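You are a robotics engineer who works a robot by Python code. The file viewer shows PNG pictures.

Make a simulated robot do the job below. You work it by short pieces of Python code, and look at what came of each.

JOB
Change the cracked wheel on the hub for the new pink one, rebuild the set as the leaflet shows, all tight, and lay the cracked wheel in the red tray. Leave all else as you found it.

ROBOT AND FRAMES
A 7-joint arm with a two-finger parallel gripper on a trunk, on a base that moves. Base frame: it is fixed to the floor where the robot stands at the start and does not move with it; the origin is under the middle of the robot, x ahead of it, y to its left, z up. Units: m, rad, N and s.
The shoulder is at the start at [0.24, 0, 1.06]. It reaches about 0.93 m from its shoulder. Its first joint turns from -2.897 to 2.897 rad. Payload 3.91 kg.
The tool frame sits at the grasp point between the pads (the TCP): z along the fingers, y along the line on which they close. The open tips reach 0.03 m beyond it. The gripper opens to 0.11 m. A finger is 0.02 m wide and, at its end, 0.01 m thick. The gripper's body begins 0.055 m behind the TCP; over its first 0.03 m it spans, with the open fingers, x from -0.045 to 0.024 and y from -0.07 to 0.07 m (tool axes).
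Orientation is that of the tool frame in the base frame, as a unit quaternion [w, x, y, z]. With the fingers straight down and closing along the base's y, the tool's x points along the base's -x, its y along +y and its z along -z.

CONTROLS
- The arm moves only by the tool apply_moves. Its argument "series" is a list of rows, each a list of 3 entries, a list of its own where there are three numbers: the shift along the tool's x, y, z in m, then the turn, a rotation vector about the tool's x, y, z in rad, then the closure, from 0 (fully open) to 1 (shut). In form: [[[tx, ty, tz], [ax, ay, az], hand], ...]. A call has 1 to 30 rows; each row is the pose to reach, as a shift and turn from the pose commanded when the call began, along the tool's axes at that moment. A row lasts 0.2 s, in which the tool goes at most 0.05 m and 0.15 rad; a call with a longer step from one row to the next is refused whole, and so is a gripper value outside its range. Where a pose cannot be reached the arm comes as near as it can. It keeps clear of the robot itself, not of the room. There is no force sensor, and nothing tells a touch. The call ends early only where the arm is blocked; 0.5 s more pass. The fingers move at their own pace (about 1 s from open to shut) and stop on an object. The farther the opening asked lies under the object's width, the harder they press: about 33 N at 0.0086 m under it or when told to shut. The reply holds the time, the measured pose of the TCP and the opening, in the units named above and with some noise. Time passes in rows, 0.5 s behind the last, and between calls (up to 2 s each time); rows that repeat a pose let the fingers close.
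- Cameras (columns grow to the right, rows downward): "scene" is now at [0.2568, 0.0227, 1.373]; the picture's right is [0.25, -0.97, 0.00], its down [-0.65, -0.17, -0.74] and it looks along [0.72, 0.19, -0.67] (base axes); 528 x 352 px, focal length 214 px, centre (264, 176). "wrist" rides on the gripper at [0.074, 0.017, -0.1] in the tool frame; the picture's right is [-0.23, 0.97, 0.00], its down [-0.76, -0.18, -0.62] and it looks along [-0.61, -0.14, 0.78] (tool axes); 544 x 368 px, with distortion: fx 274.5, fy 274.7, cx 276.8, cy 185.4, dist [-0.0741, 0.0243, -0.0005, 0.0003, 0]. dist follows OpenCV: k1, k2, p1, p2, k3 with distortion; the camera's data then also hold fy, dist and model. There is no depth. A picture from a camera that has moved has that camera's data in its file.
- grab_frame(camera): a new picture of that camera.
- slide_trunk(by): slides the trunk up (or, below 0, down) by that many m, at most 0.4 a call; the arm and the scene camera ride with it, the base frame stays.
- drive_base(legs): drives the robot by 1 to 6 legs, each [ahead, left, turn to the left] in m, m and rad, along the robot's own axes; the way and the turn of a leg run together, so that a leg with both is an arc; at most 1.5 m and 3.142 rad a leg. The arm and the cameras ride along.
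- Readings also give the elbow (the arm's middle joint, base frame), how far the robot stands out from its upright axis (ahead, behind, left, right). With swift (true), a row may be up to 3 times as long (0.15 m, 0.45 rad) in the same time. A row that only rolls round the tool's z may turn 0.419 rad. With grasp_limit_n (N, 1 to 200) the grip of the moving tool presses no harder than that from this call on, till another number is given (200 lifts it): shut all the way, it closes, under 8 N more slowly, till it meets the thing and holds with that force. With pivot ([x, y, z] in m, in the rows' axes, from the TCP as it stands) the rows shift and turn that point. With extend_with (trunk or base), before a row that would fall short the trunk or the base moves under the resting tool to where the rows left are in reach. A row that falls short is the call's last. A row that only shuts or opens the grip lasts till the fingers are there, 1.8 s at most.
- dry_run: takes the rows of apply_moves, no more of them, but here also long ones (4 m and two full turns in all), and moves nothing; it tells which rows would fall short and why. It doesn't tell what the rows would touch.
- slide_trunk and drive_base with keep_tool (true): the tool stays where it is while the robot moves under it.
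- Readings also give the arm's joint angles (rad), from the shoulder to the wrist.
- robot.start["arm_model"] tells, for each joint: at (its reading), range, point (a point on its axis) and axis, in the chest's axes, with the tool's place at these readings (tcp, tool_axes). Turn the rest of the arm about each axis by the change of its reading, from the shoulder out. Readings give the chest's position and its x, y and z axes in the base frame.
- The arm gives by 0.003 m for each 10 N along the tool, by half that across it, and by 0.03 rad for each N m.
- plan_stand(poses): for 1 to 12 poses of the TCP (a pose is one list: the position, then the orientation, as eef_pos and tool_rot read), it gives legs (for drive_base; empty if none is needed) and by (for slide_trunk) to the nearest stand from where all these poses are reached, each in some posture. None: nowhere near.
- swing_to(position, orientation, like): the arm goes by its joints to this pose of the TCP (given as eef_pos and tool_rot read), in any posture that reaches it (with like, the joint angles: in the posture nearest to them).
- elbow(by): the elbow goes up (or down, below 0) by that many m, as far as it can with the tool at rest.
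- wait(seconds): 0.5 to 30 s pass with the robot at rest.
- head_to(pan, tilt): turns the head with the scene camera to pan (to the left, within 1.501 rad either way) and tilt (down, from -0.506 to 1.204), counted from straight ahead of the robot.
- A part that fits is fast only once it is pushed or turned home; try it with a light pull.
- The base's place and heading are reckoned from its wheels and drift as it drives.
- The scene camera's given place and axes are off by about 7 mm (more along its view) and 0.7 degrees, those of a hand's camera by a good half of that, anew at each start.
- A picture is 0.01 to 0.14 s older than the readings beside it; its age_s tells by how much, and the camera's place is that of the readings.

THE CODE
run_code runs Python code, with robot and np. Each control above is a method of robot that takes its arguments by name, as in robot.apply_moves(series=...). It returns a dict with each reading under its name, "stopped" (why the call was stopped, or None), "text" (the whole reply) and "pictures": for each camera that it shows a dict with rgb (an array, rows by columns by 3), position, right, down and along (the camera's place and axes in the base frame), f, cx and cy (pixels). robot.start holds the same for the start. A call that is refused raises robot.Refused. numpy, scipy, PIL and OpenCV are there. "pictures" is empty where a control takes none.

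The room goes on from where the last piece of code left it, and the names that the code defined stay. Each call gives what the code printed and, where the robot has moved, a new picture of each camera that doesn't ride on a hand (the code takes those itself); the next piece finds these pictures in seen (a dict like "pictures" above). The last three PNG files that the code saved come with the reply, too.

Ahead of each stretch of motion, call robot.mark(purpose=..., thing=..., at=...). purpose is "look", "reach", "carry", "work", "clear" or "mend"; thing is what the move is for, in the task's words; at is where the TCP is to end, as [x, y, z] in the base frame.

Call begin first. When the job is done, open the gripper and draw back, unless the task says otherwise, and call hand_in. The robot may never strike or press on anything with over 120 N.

Request:
begin()

```text
The code runs in /workdir/runs/start0.
time: 0.0
eef_pos: [0.3996, 0.27, 1.1514]
tool_rot: [0.0, 0.0, 1.0, 0.0]
gripper_width: 0.1098
joint angles: [0.079, 1.885, -0.866, 2.059, -0.911, 1.981, -0.901]
elbow: [0.5776, 0.0021, 1.1945]
trunk travel left (down, up): [-0.575, 0.107]
robot x, y, heading: [-0.0015, -0.0041, 0.002]
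stands out: [0.652, 0.34, 0.34, 0.34]
chest position: [0.1409, 0.0004, 1.0607]
chest axes: [[1.0, 0.0, 0.0], [0.0, 1.0, 0.0], [0.0, 0.0, 1.0]]
head pan, tilt: [0.257, 0.731]
at 0 s; pictures: scene
```

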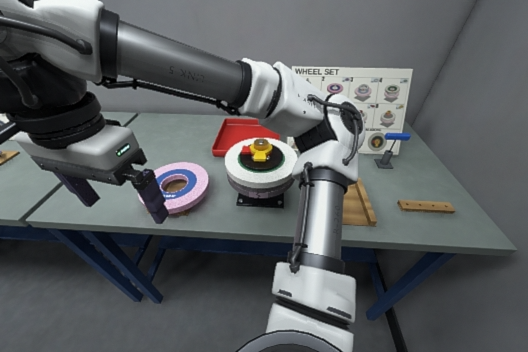

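```python
import json
from PIL import Image
def desc(d, depth=0):
    for k,v in d.items():
        if isinstance(v,dict):
            print(' '*depth+str(k)+':'); desc(v,depth+2)
        elif isinstance(v,np.ndarray) and v.size>50: print(' '*depth+str(k), v.shape)
        else: print(' '*depth+str(k), v)
desc(robot.start)
def up(rgb, name, box=None, s=3):
    im=Image.fromarray(np.asarray(rgb).astype(np.uint8))
    if box: im=im.crop(box)
    im=im.resize((int(im.width*s),int(im.height*s)),Image.LANCZOS); im.save(name)
r=robot.grab_frame(camera='scene'); desc(r)
S0=r['pictures']['scene']
up(S0['rgb'],'s0.png',s=3)
r=robot.grab_frame(camera='wrist'); desc(r)
W0=r['pictures']['wrist']
up(W0['rgb'],'w0.png',s=2)
```

```text
stopped None
text time: 0.0
eef_pos: [0.3996, 0.27, 1.1514]
tool_rot: [0.0, 0.0, 1.0, 0.0]
gripper_width: 0.1098
joint angles: [0.079, 1.885, -0.866, 2.059, -0.911, 1.981, -0.901]
elbow: [0.5776, 0.0021, 1.1945]
trunk travel left (down, up): [-0.575, 0.107]
robot x, y, heading: [-0.0015, -0.0041, 0.002]
stands out: [0.652, 0.34, 0.34, 0.34]
chest position: [0.1409, 0.0004, 1.0607]
chest axes: [[1.0, 0.0, 0.0], [0.0, 1.0, 0.0], [0.0, 0.0, 1.0]]
head pan, tilt: [0.257, 0.731]
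time 0.0
eef_pos [0.3996, 0.27, 1.1514]
tool_rot [0.0, 0.0, 1.0, 0.0]
gripper_width 0.1098
joint angles [0.079, 1.885, -0.866, 2.059, -0.911, 1.981, -0.901]
elbow [0.5776, 0.0021, 1.1945]
trunk travel left (down, up) [-0.575, 0.107]
robot x, y, heading [-0.0015, -0.0041, 0.002]
stands out [0.652, 0.34, 0.34, 0.34]
chest position [0.1409, 0.0004, 1.0607]
chest axes [[1.0, 0.0, 0.0], [0.0, 1.0, 0.0], [0.0, 0.0, 1.0]]
head pan, tilt [0.257, 0.731]
pictures:
  scene:
    position [0.2568 0.0227 1.373 ]
    right [ 0.253  -0.9675  0.    ]
    down [-0.6466 -0.1691 -0.7439]
    along [ 0.7197  0.1882 -0.6683]
    f 213.5
    cx 264.0
    cy 176.0
    age_s 0.042
    rgb (352, 528, 3)
  wrist:
    position [0.3257 0.287  1.2521]
    right [ 2.287e-01  9.735e-01 -2.000e-04]
    down [ 0.7604 -0.1785  0.6244]
    along [ 0.6079 -0.1429 -0.781 ]
    f 274.5
    cx 276.8
    cy 185.4
    fy 274.7
    dist [-0.0741  0.0243 -0.0005  0.0003  0.    ]
    model radial
    age_s 0.039
    rgb (368, 544, 3)
arm_model:
  at [0.07784, 1.88478, -0.86568, 2.05984, -0.91089, 1.9813, -0.90094]
  range [[-2.86234, 2.86234], [-1.15192, 2.16421], [-2.56563, 2.56563], [0.03491, 2.56563], [-2.86234, 2.86234], [-2.00713, 2.00713], [-3.00197, 3.00197]]
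  point [[0.1, 0.0, 0.1], [0.1, 0.0, 0.0], [0.2024, -0.008, 0.0334], [0.4364, 0.0007, 0.1329], [0.398, 0.094, 0.1987], [0.2587, 0.27, 0.2964], [0.2587, 0.27, 0.2264]]
  axis [[0.0, 0.0, -1.0], [-0.0778, -0.997, 0.0], [0.9482, -0.074, 0.3089], [-0.2849, -0.6278, 0.7243], [-0.5694, 0.7188, 0.399], [-0.7839, -0.6209, -0.0001], [0.0001, 0.0001, -1.0]]
  slides [False, False, False, False, False, False, False]
  tcp [0.2587, 0.27, 0.0914]
  tool_axes [[-1.0, 0.0, -0.0001], [0.0, 1.0, 0.0001], [0.0001, 0.0001, -1.0]]
stopped None
text taken
taken 
pictures:
  scene:
    position [0.2568 0.0227 1.373 ]
    right [ 0.253  -0.9675  0.    ]
    down [-0.6466 -0.1691 -0.7439]
    along [ 0.7197  0.1882 -0.6683]
    f 213.5
    cx 264.0
    cy 176.0
    age_s 0.042
    rgb (352, 528, 3)
stopped None
text taken
taken 
pictures:
  wrist:
    position [0.3257 0.287  1.2521]
    right [ 2.287e-01  9.735e-01 -2.000e-04]
    down [ 0.7604 -0.1785  0.6244]
    along [ 0.6079 -0.1429 -0.781 ]
    f 274.5
    cx 276.8
    cy 185.4
    fy 274.7
    dist [-0.0741  0.0243 -0.0005  0.0003  0.    ]
    model radial
    age_s 0.039
    rgb (368, 544, 3)
at 0 s; pictures: s0.png, w0.png
```

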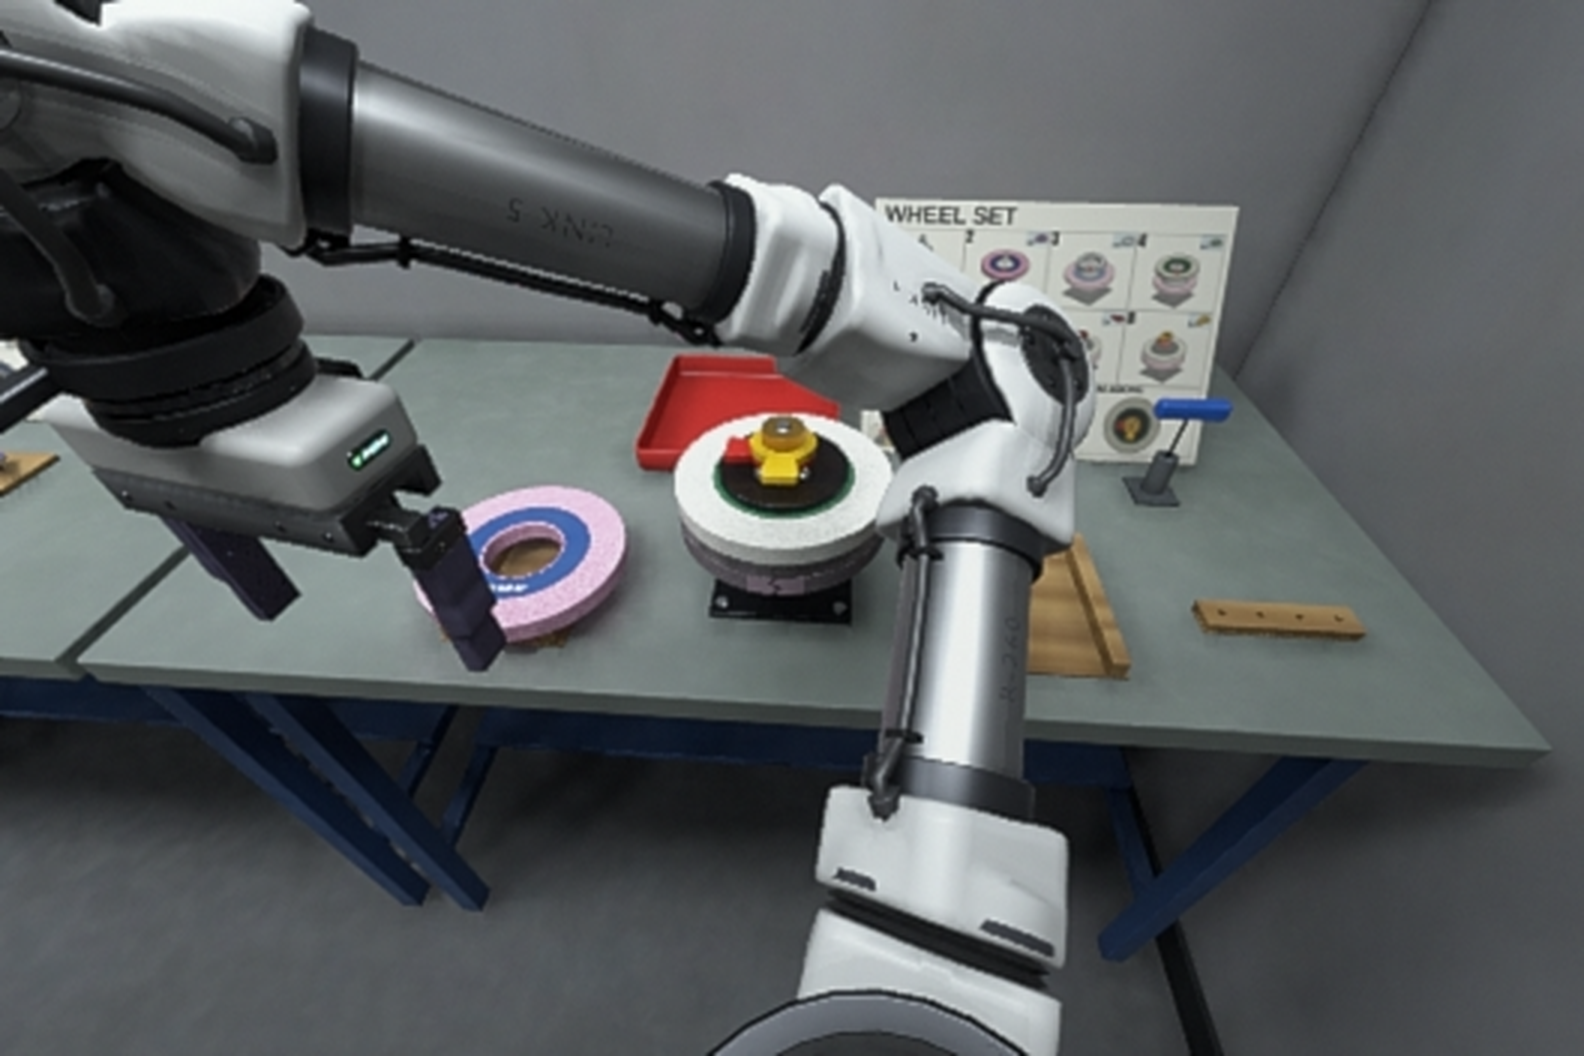

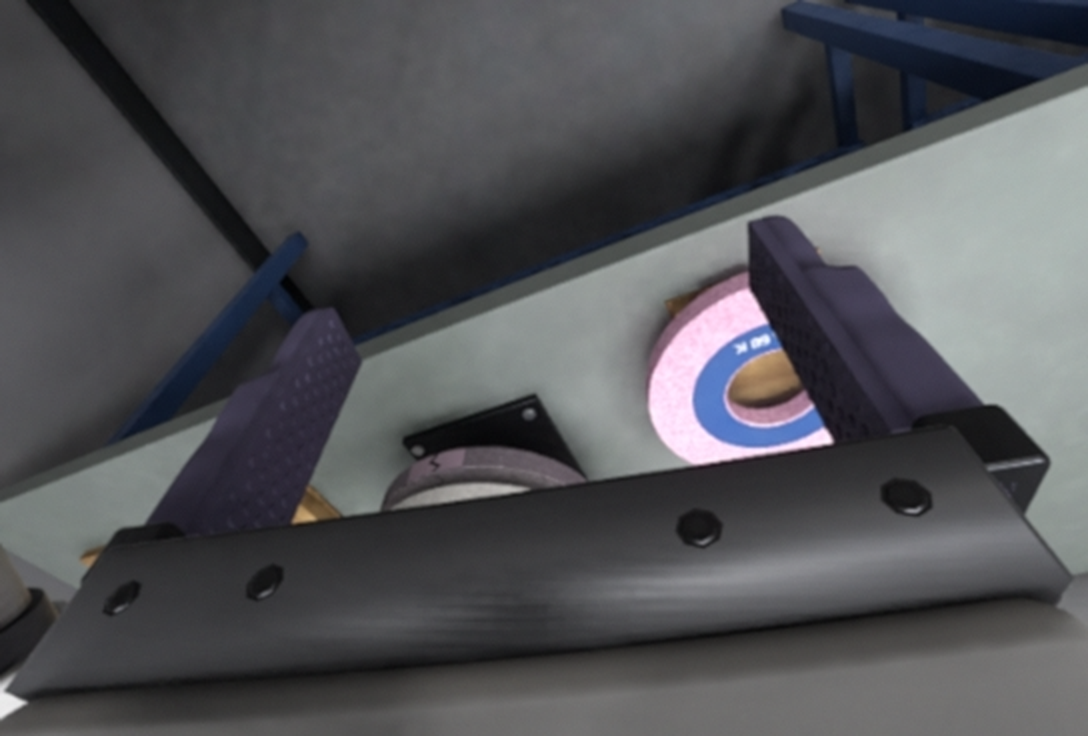

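```python
up(S0['rgb'],'a.png',box=(280,55,420,175),s=9)
up(S0['rgb'],'b.png',box=(200,110,320,220),s=9)
up(S0['rgb'],'c.png',box=(330,120,480,240),s=8)
```

```text
at 0 s; pictures: a.png, b.png, c.png
```

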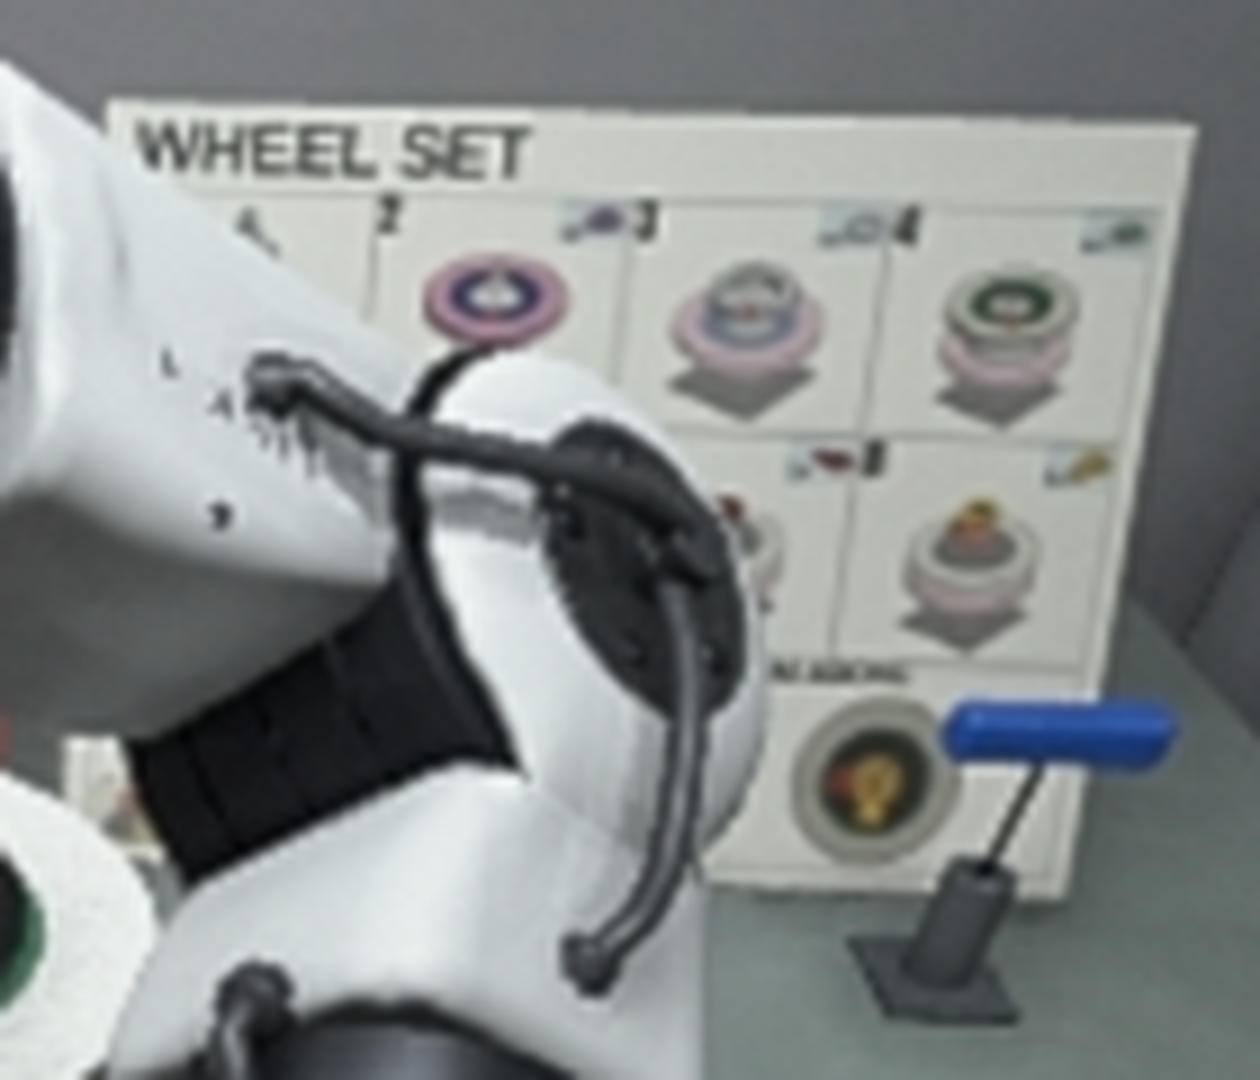

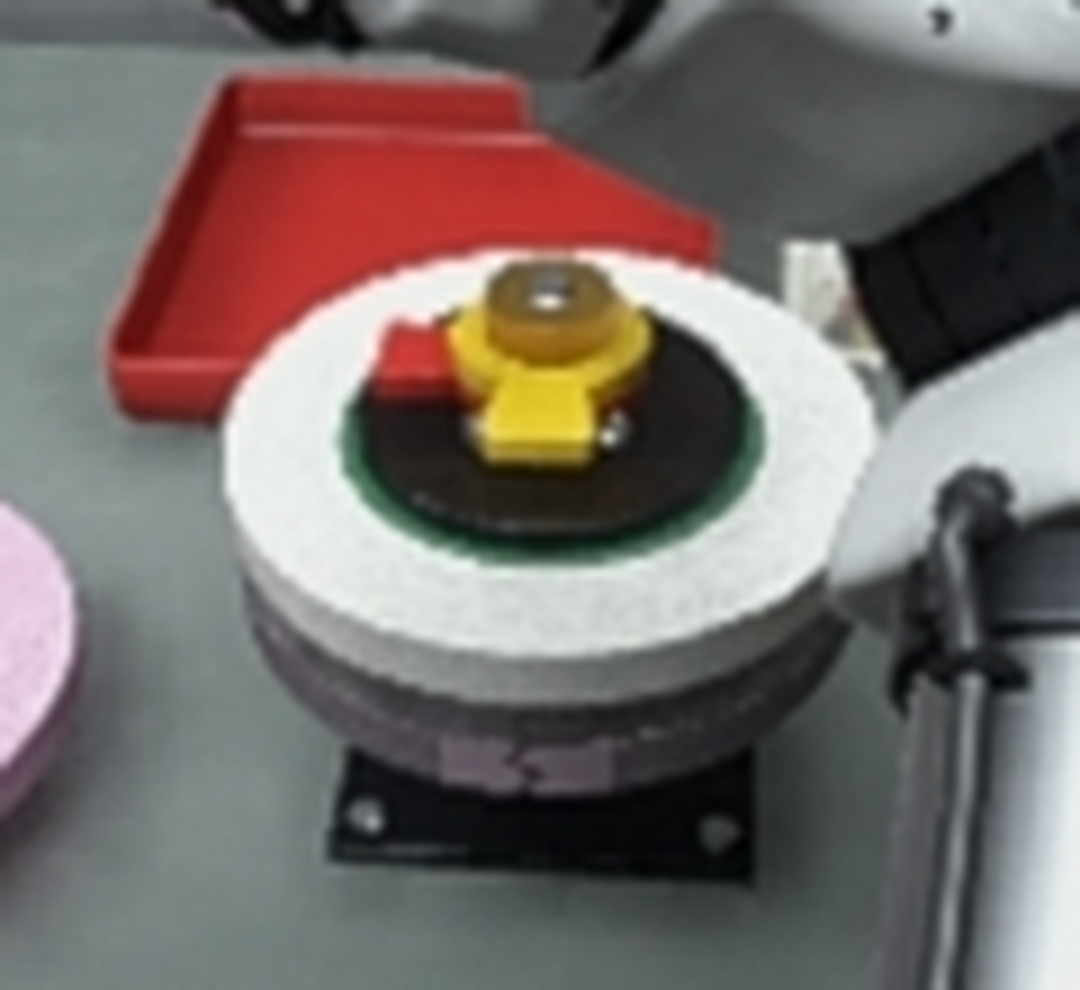

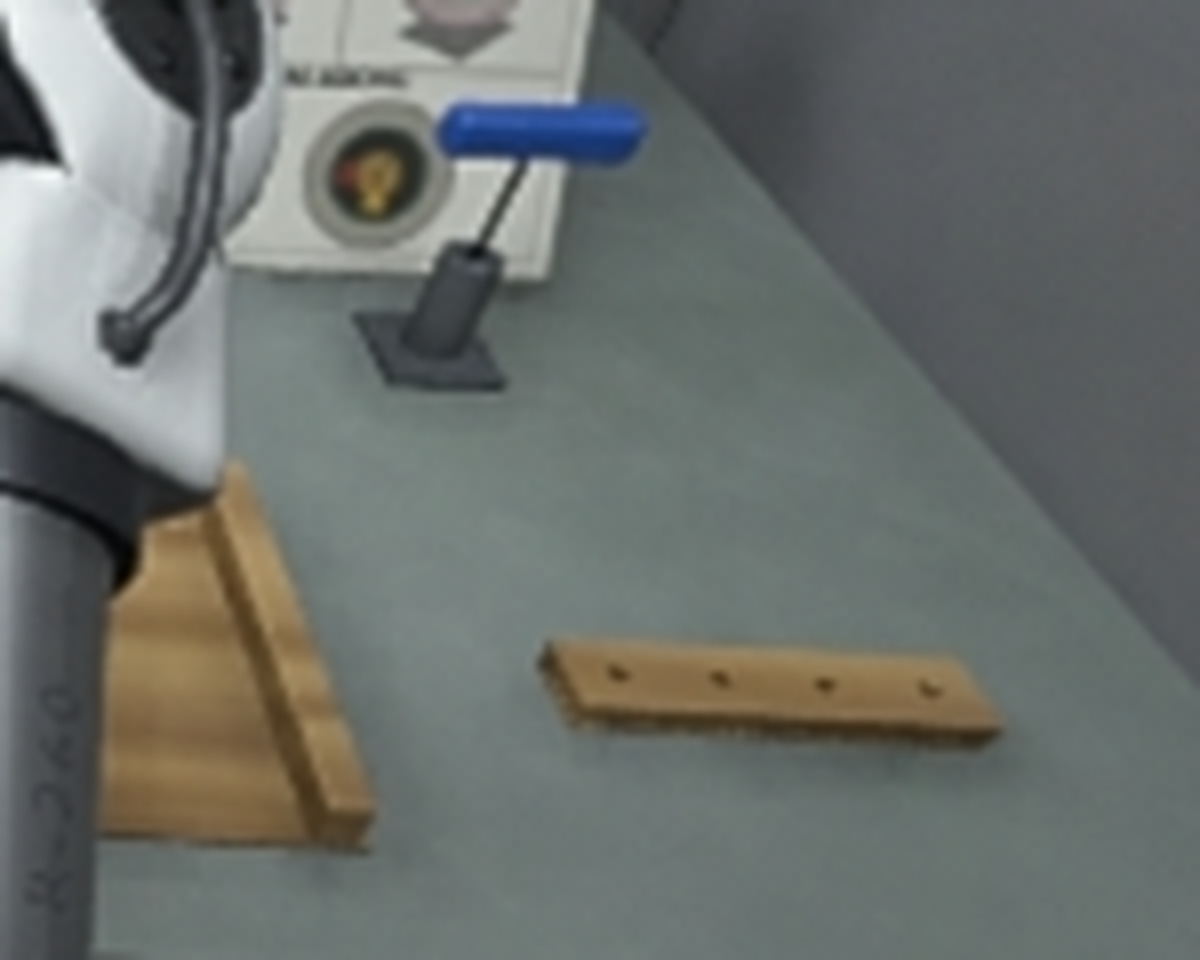

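```python
import cv2
from scipy.spatial.transform import Rotation as Rot
def camR(c): 
    M=np.stack([c['right'],c['down'],c['along']],1).astype(float)
    U,_,Vt=np.linalg.svd(M); return U@Vt
def Kof(c): return np.array([[c['f'],0,c['cx']],[0,c.get('fy',c['f']),c['cy']],[0,0,1.]])
def Dof(c): return np.array(c.get('dist',[0,0,0,0,0]),float)
def ray(c,uv):
    p=cv2.undistortPointsIter(np.array([[uv]],float),Kof(c),Dof(c),None,None,(3,50,1e-10))[0,0]
    d=camR(c)@np.array([p[0],p[1],1.]); return np.array(c['position'],float), d/np.linalg.norm(d)
def onz(c,uv,z):
    o,d=ray(c,uv); return o+d*(z-o[2])/d[2]
def proj(c,P):
    P=np.atleast_2d(np.array(P,float)); q=(P-np.array(c['position']))@camR(c)
    uv,_=cv2.projectPoints(q,np.zeros(3),np.zeros(3),Kof(c),Dof(c)); return uv[:,0]
def tri(obs):
    A=np.zeros((3,3)); b=np.zeros(3)
    for c,uv in obs:
        o,d=ray(c,uv); M=np.eye(3)-np.outer(d,d); A+=M; b+=M@o
    P=np.linalg.solve(A,b)
    return P,[np.round(proj(c,P)[0]-uv,1) for c,uv in obs]
np.set_printoptions(precision=4,suppress=True)
print(tri([(S0,(240.7,200.7)),(W0,(265.3,207))]))
print(tri([(S0,(280,202.4)),(W0,(209.5,225.7))]))
print(tri([(S0,(236.7,205.5)),(W0,(268,197.5))]))
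print(tri([(S0,(283.7,208)),(W0,(201.5,219))]))
print(tri([(S0,(258.5,195)),(W0,(217,231))]))
```

```text
(array([0.6396, 0.1929, 0.9041]), [array([-0. ,  0.2]), array([0.1, 0.4])])
(array([0.6606, 0.0808, 0.9057]), [array([-0. ,  0.3]), array([0.1, 0.4])])
(array([0.6259, 0.201 , 0.8961]), [array([-0. ,  0.2]), array([0.1, 0.3])])
(array([0.6499, 0.0675, 0.8965]), [array([-0. ,  0.5]), array([0.2, 0.7])])
(array([0.6079, 0.129 , 0.9763]), [array([-0.1,  0.9]), array([0.4, 1.4])])
at 0 s; pictures: none, as the robot has not moved
```

```python
zt=0.895
for n,uv,z in [('edgeL',(27,220),zt),('edgeR',(516,249),zt),('backL',(138,113.5),zt),('backR',(407,122),zt),
  ('tray FL',(214,156.5),zt),('trayBL top',(225,118.5),zt+.03),('trayBR top',(258,118.5),zt+.03),
  ('leaf BR',(398.5,155),zt),('leaf BL',(287,150),zt),('keystand',(383.5,163.5),zt),
  ('strip h1',(407.3,204.2),zt+.012),('h2',(420,205),zt+.012),('h3',(433,205.7),zt+.012),('h4',(446.3,206.3),zt+.012),
  ('board FR',(376,226),zt),('board BR',(360,178),zt+.02),('pink',(174.5,183.5),zt+.05),('hub top',(261,142.7),1.06),('white',(261,160),1.02)]:
    print(n,onz(S0,uv,z))
```

```text
edgeL [0.4346 0.7367 0.895 ]
edgeR [ 0.6698 -0.5014  0.895 ]
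backL [1.0627 0.8806 0.895 ]
backR [ 1.3047 -0.3925  0.895 ]
tray FL [0.8296 0.3652 0.895 ]
trayBL top [1.0682 0.4156 0.925 ]
trayBR top [1.1057 0.2725 0.925 ]
leaf BR [ 1.0139 -0.3023  0.895 ]
leaf BL [0.94   0.1092 0.895 ]
keystand [ 0.9447 -0.24    0.895 ]
strip h1 [ 0.7456 -0.2712  0.907 ]
h2 [ 0.7515 -0.3054  0.907 ]
h3 [ 0.758  -0.3403  0.907 ]
h4 [ 0.765  -0.3759  0.907 ]
board FR [ 0.6545 -0.1809  0.895 ]
board BR [ 0.818  -0.1458  0.915 ]
pink [0.621 0.385 0.945]
hub top [0.7198 0.152  1.06  ]
white [0.6974 0.1463 1.02  ]
at 0 s; pictures: none, as the robot has not moved
```

```python
from scipy.optimize import least_squares
from scipy.spatial.transform import Slerp
BL=onz(S0,(287,150),zt); BR=onz(S0,(398.5,155),zt)
u=(BR-BL)/np.linalg.norm(BR-BL); nrm=np.array([-u[1],u[0],0])
def f(p):
    v=nrm*p[0]+np.array([0,0,p[1]])
    return np.r_[proj(S0,BL+v)[0]-(292,66),proj(S0,BR+v)[0]-(412.8,69)]
s=least_squares(f,[0.05,0.3]); print(s.x,s.fun,u,nrm)
LEAFC=(BL+BR)/2+(nrm*s.x[0]+np.array([0,0,s.x[1]]))/2; print(LEAFC)
AM=robot.start['arm_model']
def q2R(q): return Rot.from_quat([q[1],q[2],q[3],q[0]]).as_matrix()
def R2q(R):
    q=Rot.from_matrix(R).as_quat(); return [float(q[3]),float(q[0]),float(q[1]),float(q[2])]
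def fk(q,pts=False):
    R=np.eye(3); t=np.zeros(3); P=[]
    for i in range(7):
        a=np.array(AM['axis'][i]); a=a/np.linalg.norm(a); p=np.array(AM['point'][i])
        P.append(R@p+t)
        Ri=Rot.from_rotvec(a*(q[i]-AM['at'][i])).as_matrix(); ti=p-Ri@p
        t=R@ti+t; R=R@Ri
    T=R@np.array(AM['tcp'])+t; RT=R@np.array(AM['tool_axes']).T
    return (T,RT,np.array(P)) if pts else (T,RT)
print(fk(np.zeros(7),True))
def Rz(a): return Rot.from_euler('z',a).as_matrix()
def Ry(a): return Rot.from_euler('y',a).as_matrix()
def Rx(a): return Rot.from_euler('x',a).as_matrix()
RD=np.diag([-1.,1,-1])
def RT(yaw,tilt=0,roll=0):  # degrees; tilt: fingers from down toward heading yaw; roll about the tool z
    return Rz(np.radians(yaw))@Ry(-np.radians(tilt))@RD@Rz(np.radians(roll))
print(RT(0,45))
```

```text
[0.1521 0.2589] [ 0.1005  0.1687 -0.0042 -0.1586] [ 0.1769 -0.9842  0.    ] [0.9842 0.1769 0.    ]
[ 1.0518 -0.0831  1.0244]
(array([ 0.1   ,  0.0002, -0.925 ]), array([[-1.    ,  0.0001, -0.    ],
       [ 0.0001,  1.    ,  0.0001],
       [ 0.    ,  0.0001, -1.    ]]), array([[ 0.1   ,  0.    ,  0.1   ],
       [ 0.1   ,  0.    ,  0.    ],
       [ 0.1   , -0.    , -0.108 ],
       [ 0.1353,  0.0001, -0.36  ],
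       [ 0.1   ,  0.    , -0.4752],
       [ 0.1   ,  0.0002, -0.72  ],
       [ 0.1   ,  0.0002, -0.79  ]]))
[[-0.7071  0.      0.7071]
 [ 0.      1.      0.    ]
 [-0.7071  0.     -0.7071]]
at 0 s; pictures: none, as the robot has not moved
```

```python
class St: pass
st=St(); st.p=np.array(robot.start['eef_pos']); st.R=q2R(robot.start['tool_rot']); st.g=0.0; st.last=robot.start
def show(r):
    R=q2R(r['tool_rot'])
    print('t',r['time'],'pos',np.array(r['eef_pos']),'err_mm',np.round((np.array(r['eef_pos'])-st.p)*1000,1),'rot err',np.round(Rot.from_matrix(R@st.R.T).as_rotvec(),3),'w',r['gripper_width'],'stop',r['stopped'])
    print('   q',r['joint angles'],'elbow',r['elbow'],'chest',r['chest position'],'base',r['robot x, y, heading'])
def interp(wps,v=0.04,w=0.12,start=None):
    p,R,g=start if start else (st.p,st.R,st.g); out=[]
    for wp in wps:
        p1=np.array(wp[0],float) if wp[0] is not None else p
        R1=wp[1] if wp[1] is not None else R
        g1=wp[2] if len(wp)>2 and wp[2] is not None else g
        vv=wp[3] if len(wp)>3 else v
        rv=Rot.from_matrix(R.T@R1).as_rotvec()
        n=max(1,int(np.ceil(max(np.linalg.norm(p1-p)/vv,np.linalg.norm(rv)/w)-1e-9)))
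        for k in range(1,n+1):
            s=k/n; out.append((p+(p1-p)*s,R@Rot.from_rotvec(rv*s).as_matrix(),g+(g1-g)*s))
        p,R,g=p1,R1,g1
    return out
def torows(poses):
    return [[(st.R.T@(p-st.p)).tolist(),Rot.from_matrix(st.R.T@R).as_rotvec().tolist(),float(np.clip(g,0,1))] for p,R,g in poses]
def runposes(poses,quiet=False,**kw):
    r=None
    for i in range(0,len(poses),30):
        ch=poses[i:i+30]
        r=robot.apply_moves(series=torows(ch),**kw)
        st.p,st.R,st.g=ch[-1]; st.last=r
        if r['stopped']:
            print('STOPPED',r['text']); show(r)
            st.p=np.array(r['eef_pos']); st.R=q2R(r['tool_rot']); return r
    if not quiet: show(r)
    return r
def go(*wps,v=0.04,w=0.12,**kw): return runposes(interp(wps,v,w),**kw)
def dry(*wps):
    poses=[]; p,R,g=st.p,st.R,st.g
    for wp in wps:
        p=np.array(wp[0],float) if wp[0] is not None else p; R=wp[1] if wp[1] is not None else R
        poses.append((p,R,g))
    r=robot.dry_run(series=torows(poses)); print(r['text']); return r
PICS={}
def wpic(name,s=2,flip=True):
    c=robot.grab_frame(camera='wrist')['pictures']['wrist']; PICS[name]=c
    up(c['rgb'],name+'.png',s=s); return c
def spic(name,s=2,box=None):
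    c=robot.grab_frame(camera='scene')['pictures']['scene']; PICS[name]=c
    up(c['rgb'],name+'.png',s=s,box=box); return c
A=([0.68,0.135,1.16],RT(20,0))
dry(A,([0.86,-0.1,1.17],RT(20,35)))
robot.mark(purpose='look',thing='wheel set on the hub, on the way to the leaflet',at=A[0])
r=go(A)
c=wpic('w1',s=3)
```

```text
every row is in reach
t 2.2 pos [0.6787 0.1334 1.1608] err_mm [-1.3 -1.6  0.8] rot err [-0.003  0.004  0.001] w 0.1098 stop None
   q [0.592, 1.965, -1.127, 1.6, -1.127, 1.969, -2.304] elbow [0.5313, -0.1564, 1.2133] chest [0.1407, 0.0005, 1.0612] base [-0.0015, -0.0041, 0.002]
at 2 s; pictures: scene, w1.png
```

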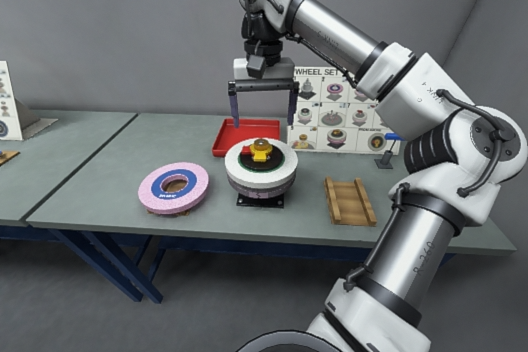

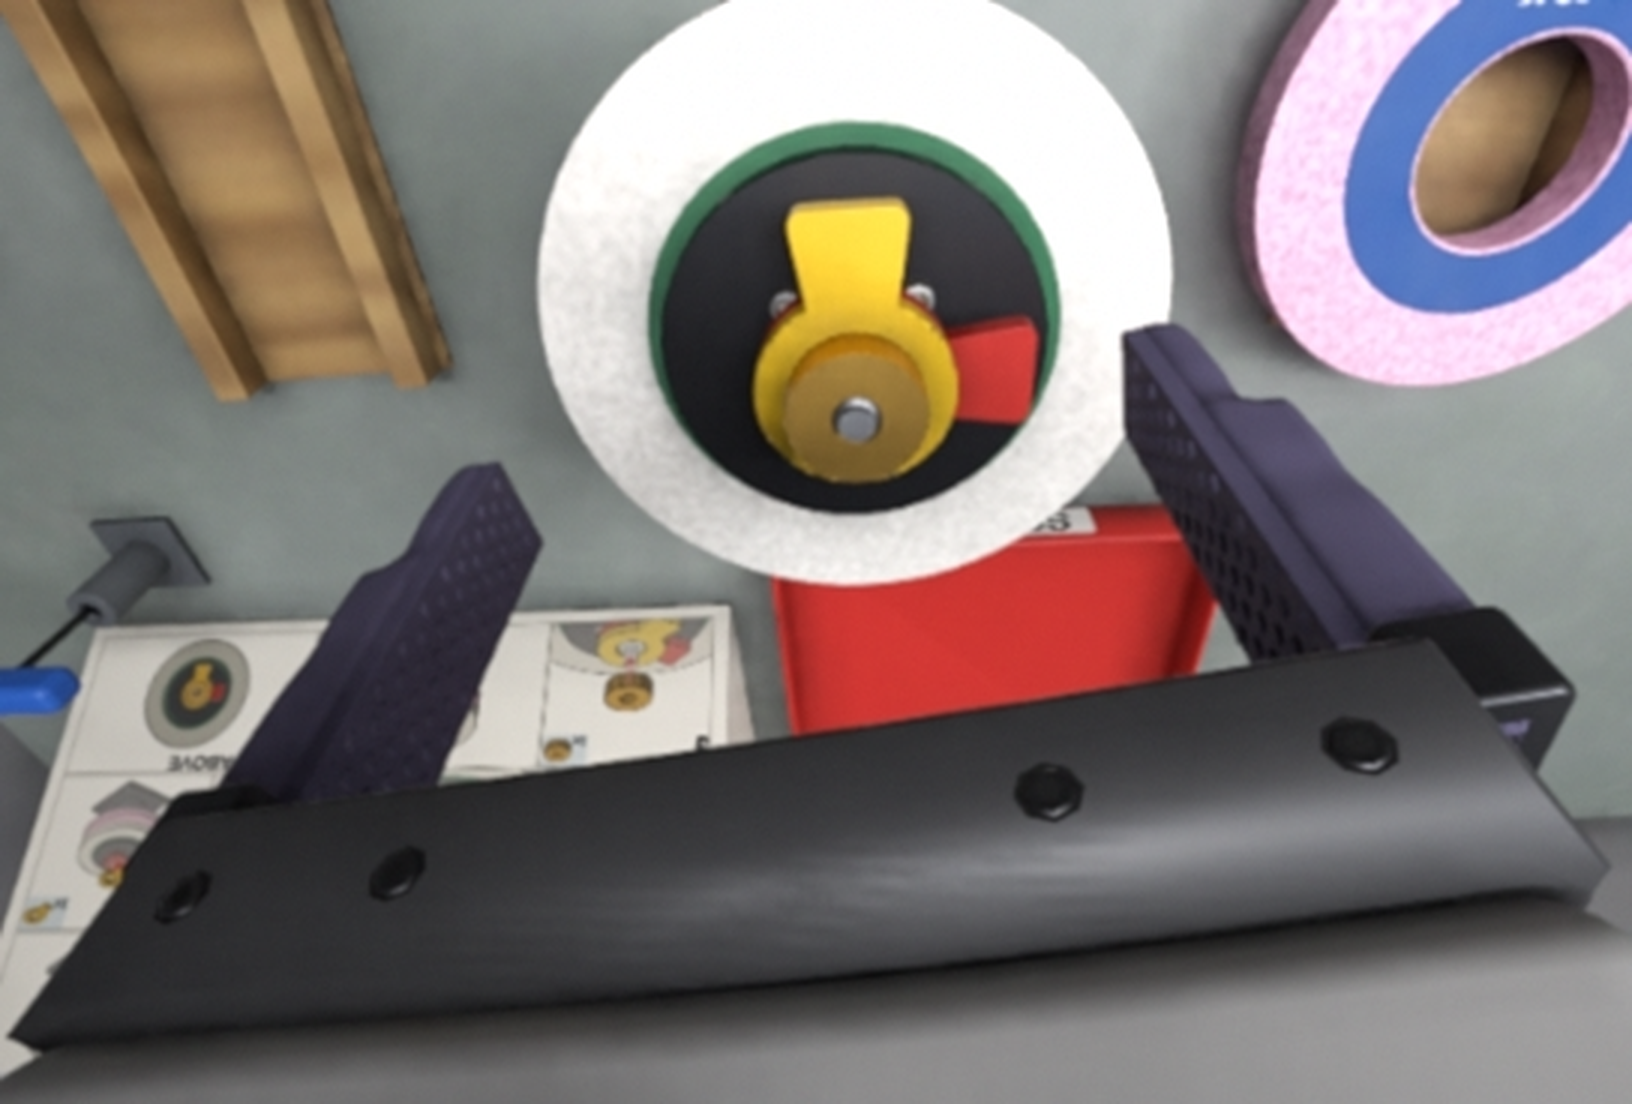

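```python
S1=spic('s1',s=4,box=(120,50,450,250))
R=RT(10,44,-13); C=np.array([0.79,-0.13,1.19]); p=C-R@np.array([0.074,0.017,-0.1])
print(p)
fake=dict(PICS['w1']); 
CAMR=np.stack([[-0.2287,0.9735,0],[-0.7604,-0.1785,-0.6244],[-0.6079,-0.1429,0.781]],1)
def fakecam(p,R):
    c=dict(PICS['w1']); M=R@CAMR; c['position']=np.array(p)+R@np.array([0.0739,0.017,-0.1007]); c['right'],c['down'],c['along']=M[:,0],M[:,1],M[:,2]; return c
vv=nrm*s.x[0]+np.array([0,0,s.x[1]])
print(proj(fakecam(p,R),[BL,BR,BL+vv,BR+vv]))
dry((p,R))
```

```text
[ 0.9122 -0.1084  1.1708]
[[ 521.5245 -130.0073]
 [  36.41   -123.9381]
 [ 441.4447  190.6124]
 [ 116.1436  191.6707]]
would fall short: row 1 (row 1: joint 7 at its end (1 is at the shoulder); short by 0.019 m and 0.052 rad; another posture of the arm reaches the last pose; with extend_with the robot looks for a place from which the rows are in reach)
at 2 s; pictures: scene, s1.png
```

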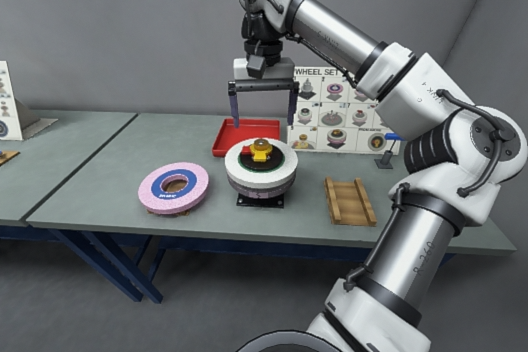

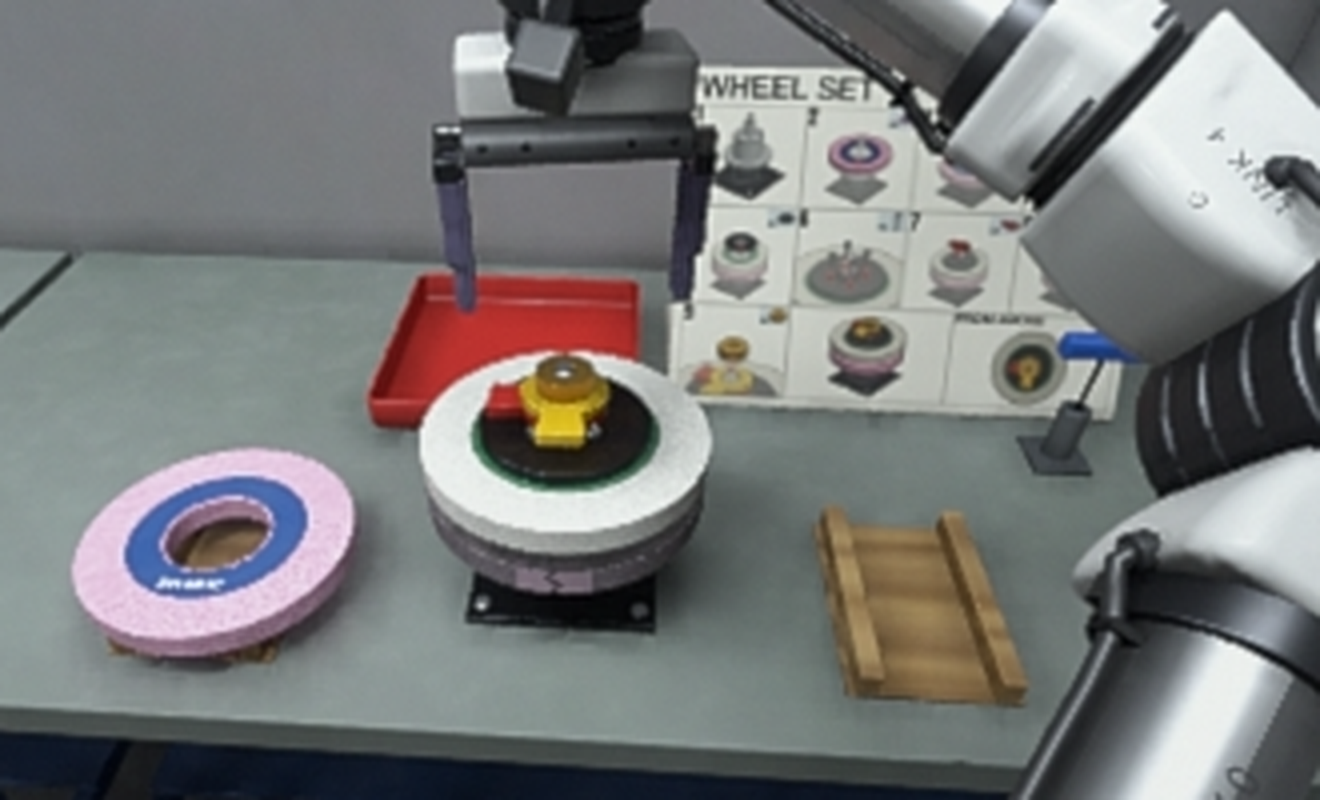

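```python
for yaw,tilt,roll,C in [(10,36,-13,(0.72,-0.14,1.22)),(5,36,-8,(0.73,-0.11,1.22)),(0,34,-8,(0.74,-0.08,1.21)),(0,32,-5,(0.76,-0.09,1.2))]:
    R=RT(yaw,tilt,roll); p=np.array(C)-R@np.array([0.074,0.017,-0.1])
    print(p, proj(fakecam(p,R),[BL,BR,BL+vv,BR+vv]).round().tolist())
    dry((p,R))
```

```text
[ 0.8384 -0.119   1.1837] [[438.0, -6.0], [114.0, -3.0], [413.0, 214.0], [142.0, 215.0]]
every row is in reach
[ 0.8501 -0.1061  1.1836] [[452.0, -50.0], [119.0, 16.0], [448.0, 200.0], [167.0, 223.0]]
every row is in reach
[ 0.8586 -0.0865  1.1694] [[454.0, -56.0], [121.0, 39.0], [465.0, 212.0], [173.0, 239.0]]
every row is in reach
[ 0.8768 -0.1005  1.155 ] [[477.0, -71.0], [128.0, 52.0], [501.0, 218.0], [186.0, 257.0]]
every row is in reach
at 2 s; pictures: scene
```

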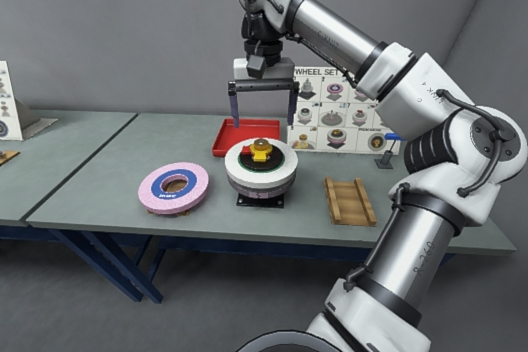

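```python
R=RT(10,34,-13); p=np.array((0.735,-0.135,1.215))-R@np.array([0.074,0.017,-0.1])
robot.mark(purpose='look',thing='leaflet',at=p.tolist())
r=go((p,R))
c=robot.grab_frame(camera='wrist')['pictures']['wrist']; PICS['leaf']=c
def stack(cam,n=6):
    ims=[robot.grab_frame(camera=cam)['pictures'][cam] for _ in range(n)]
    c=dict(ims[0]); c['rgb']=np.mean([i['rgb'].astype(float) for i in ims],0).round().astype(np.uint8)
    for k in ['position','right','down','along']: c[k]=np.mean([i[k] for i in ims],0)
    print('distinct',len({i['rgb'].tobytes() for i in ims}))
    return c
c=stack('wrist'); PICS['leaf']=c
up(c['rgb'][::-1,::-1],'leaf.png',box=(70,110,470,368),s=4)
```

```text
t 4.4 pos [ 0.8458 -0.11    1.1721] err_mm [-6.2  4.3 -2.5] rot err [ 0.002  0.016 -0.005] w 0.1098 stop None
   q [0.967, 1.778, -1.038, 1.449, -1.62, 1.574, -3.012] elbow [0.4639, -0.267, 1.1545] chest [0.1409, 0.0006, 1.0612] base [-0.0015, -0.0041, 0.002]
distinct 6
at 4 s; pictures: scene, leaf.png
```

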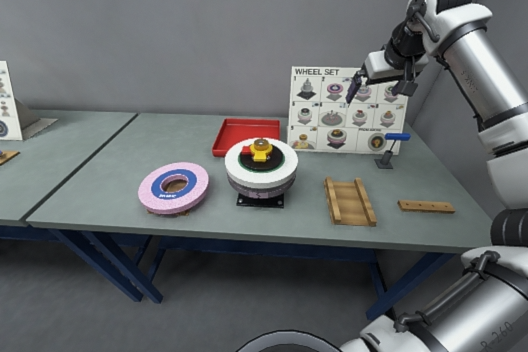

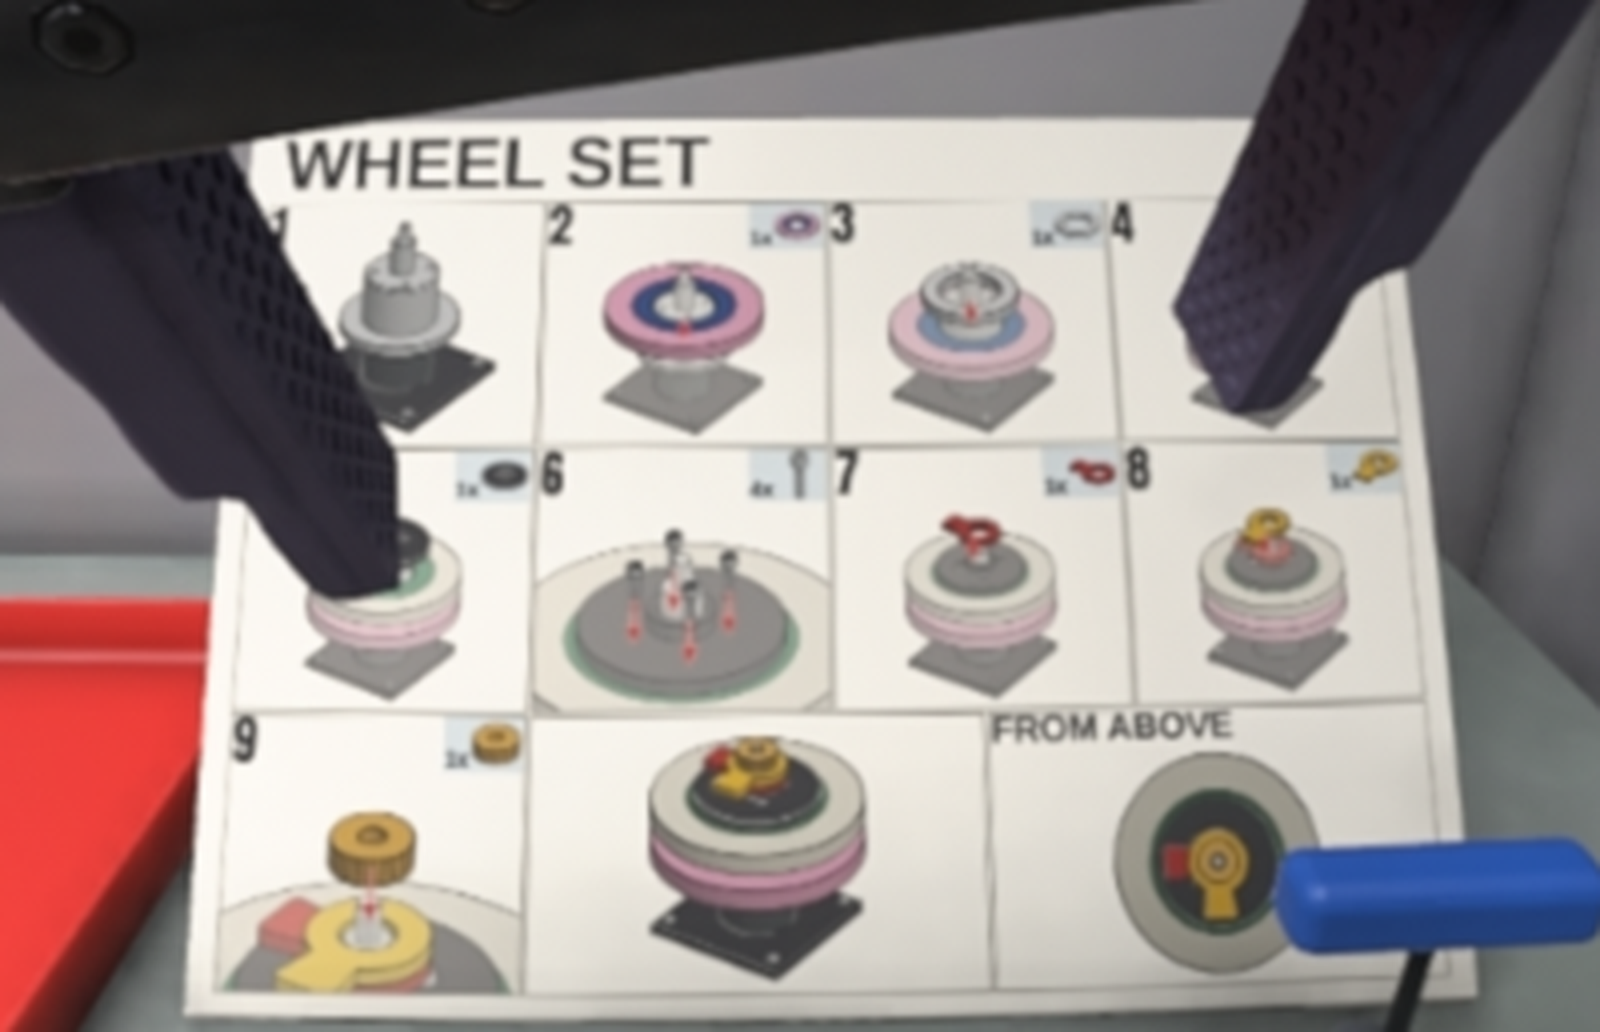

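```python
def sharp(rgb,k=1.2,sg=1.2):
    a=rgb.astype(float); b=cv2.GaussianBlur(a,(0,0),sg); return np.clip(a+k*(a-b),0,255).astype(np.uint8)
L=sharp(stack('wrist',12)['rgb'])[::-1,::-1]
up(L,'a.png',box=(140,155,360,295),s=7)
up(L,'b.png',box=(120,280,420,368),s=5.5)
S2=stack('scene',12); PICS['S2']=S2
up(sharp(S2['rgb'],0.8),'c.png',box=(125,105,465,240),s=5)
```

```text
distinct 12
distinct 12
at 4 s; pictures: a.png, b.png, c.png
```

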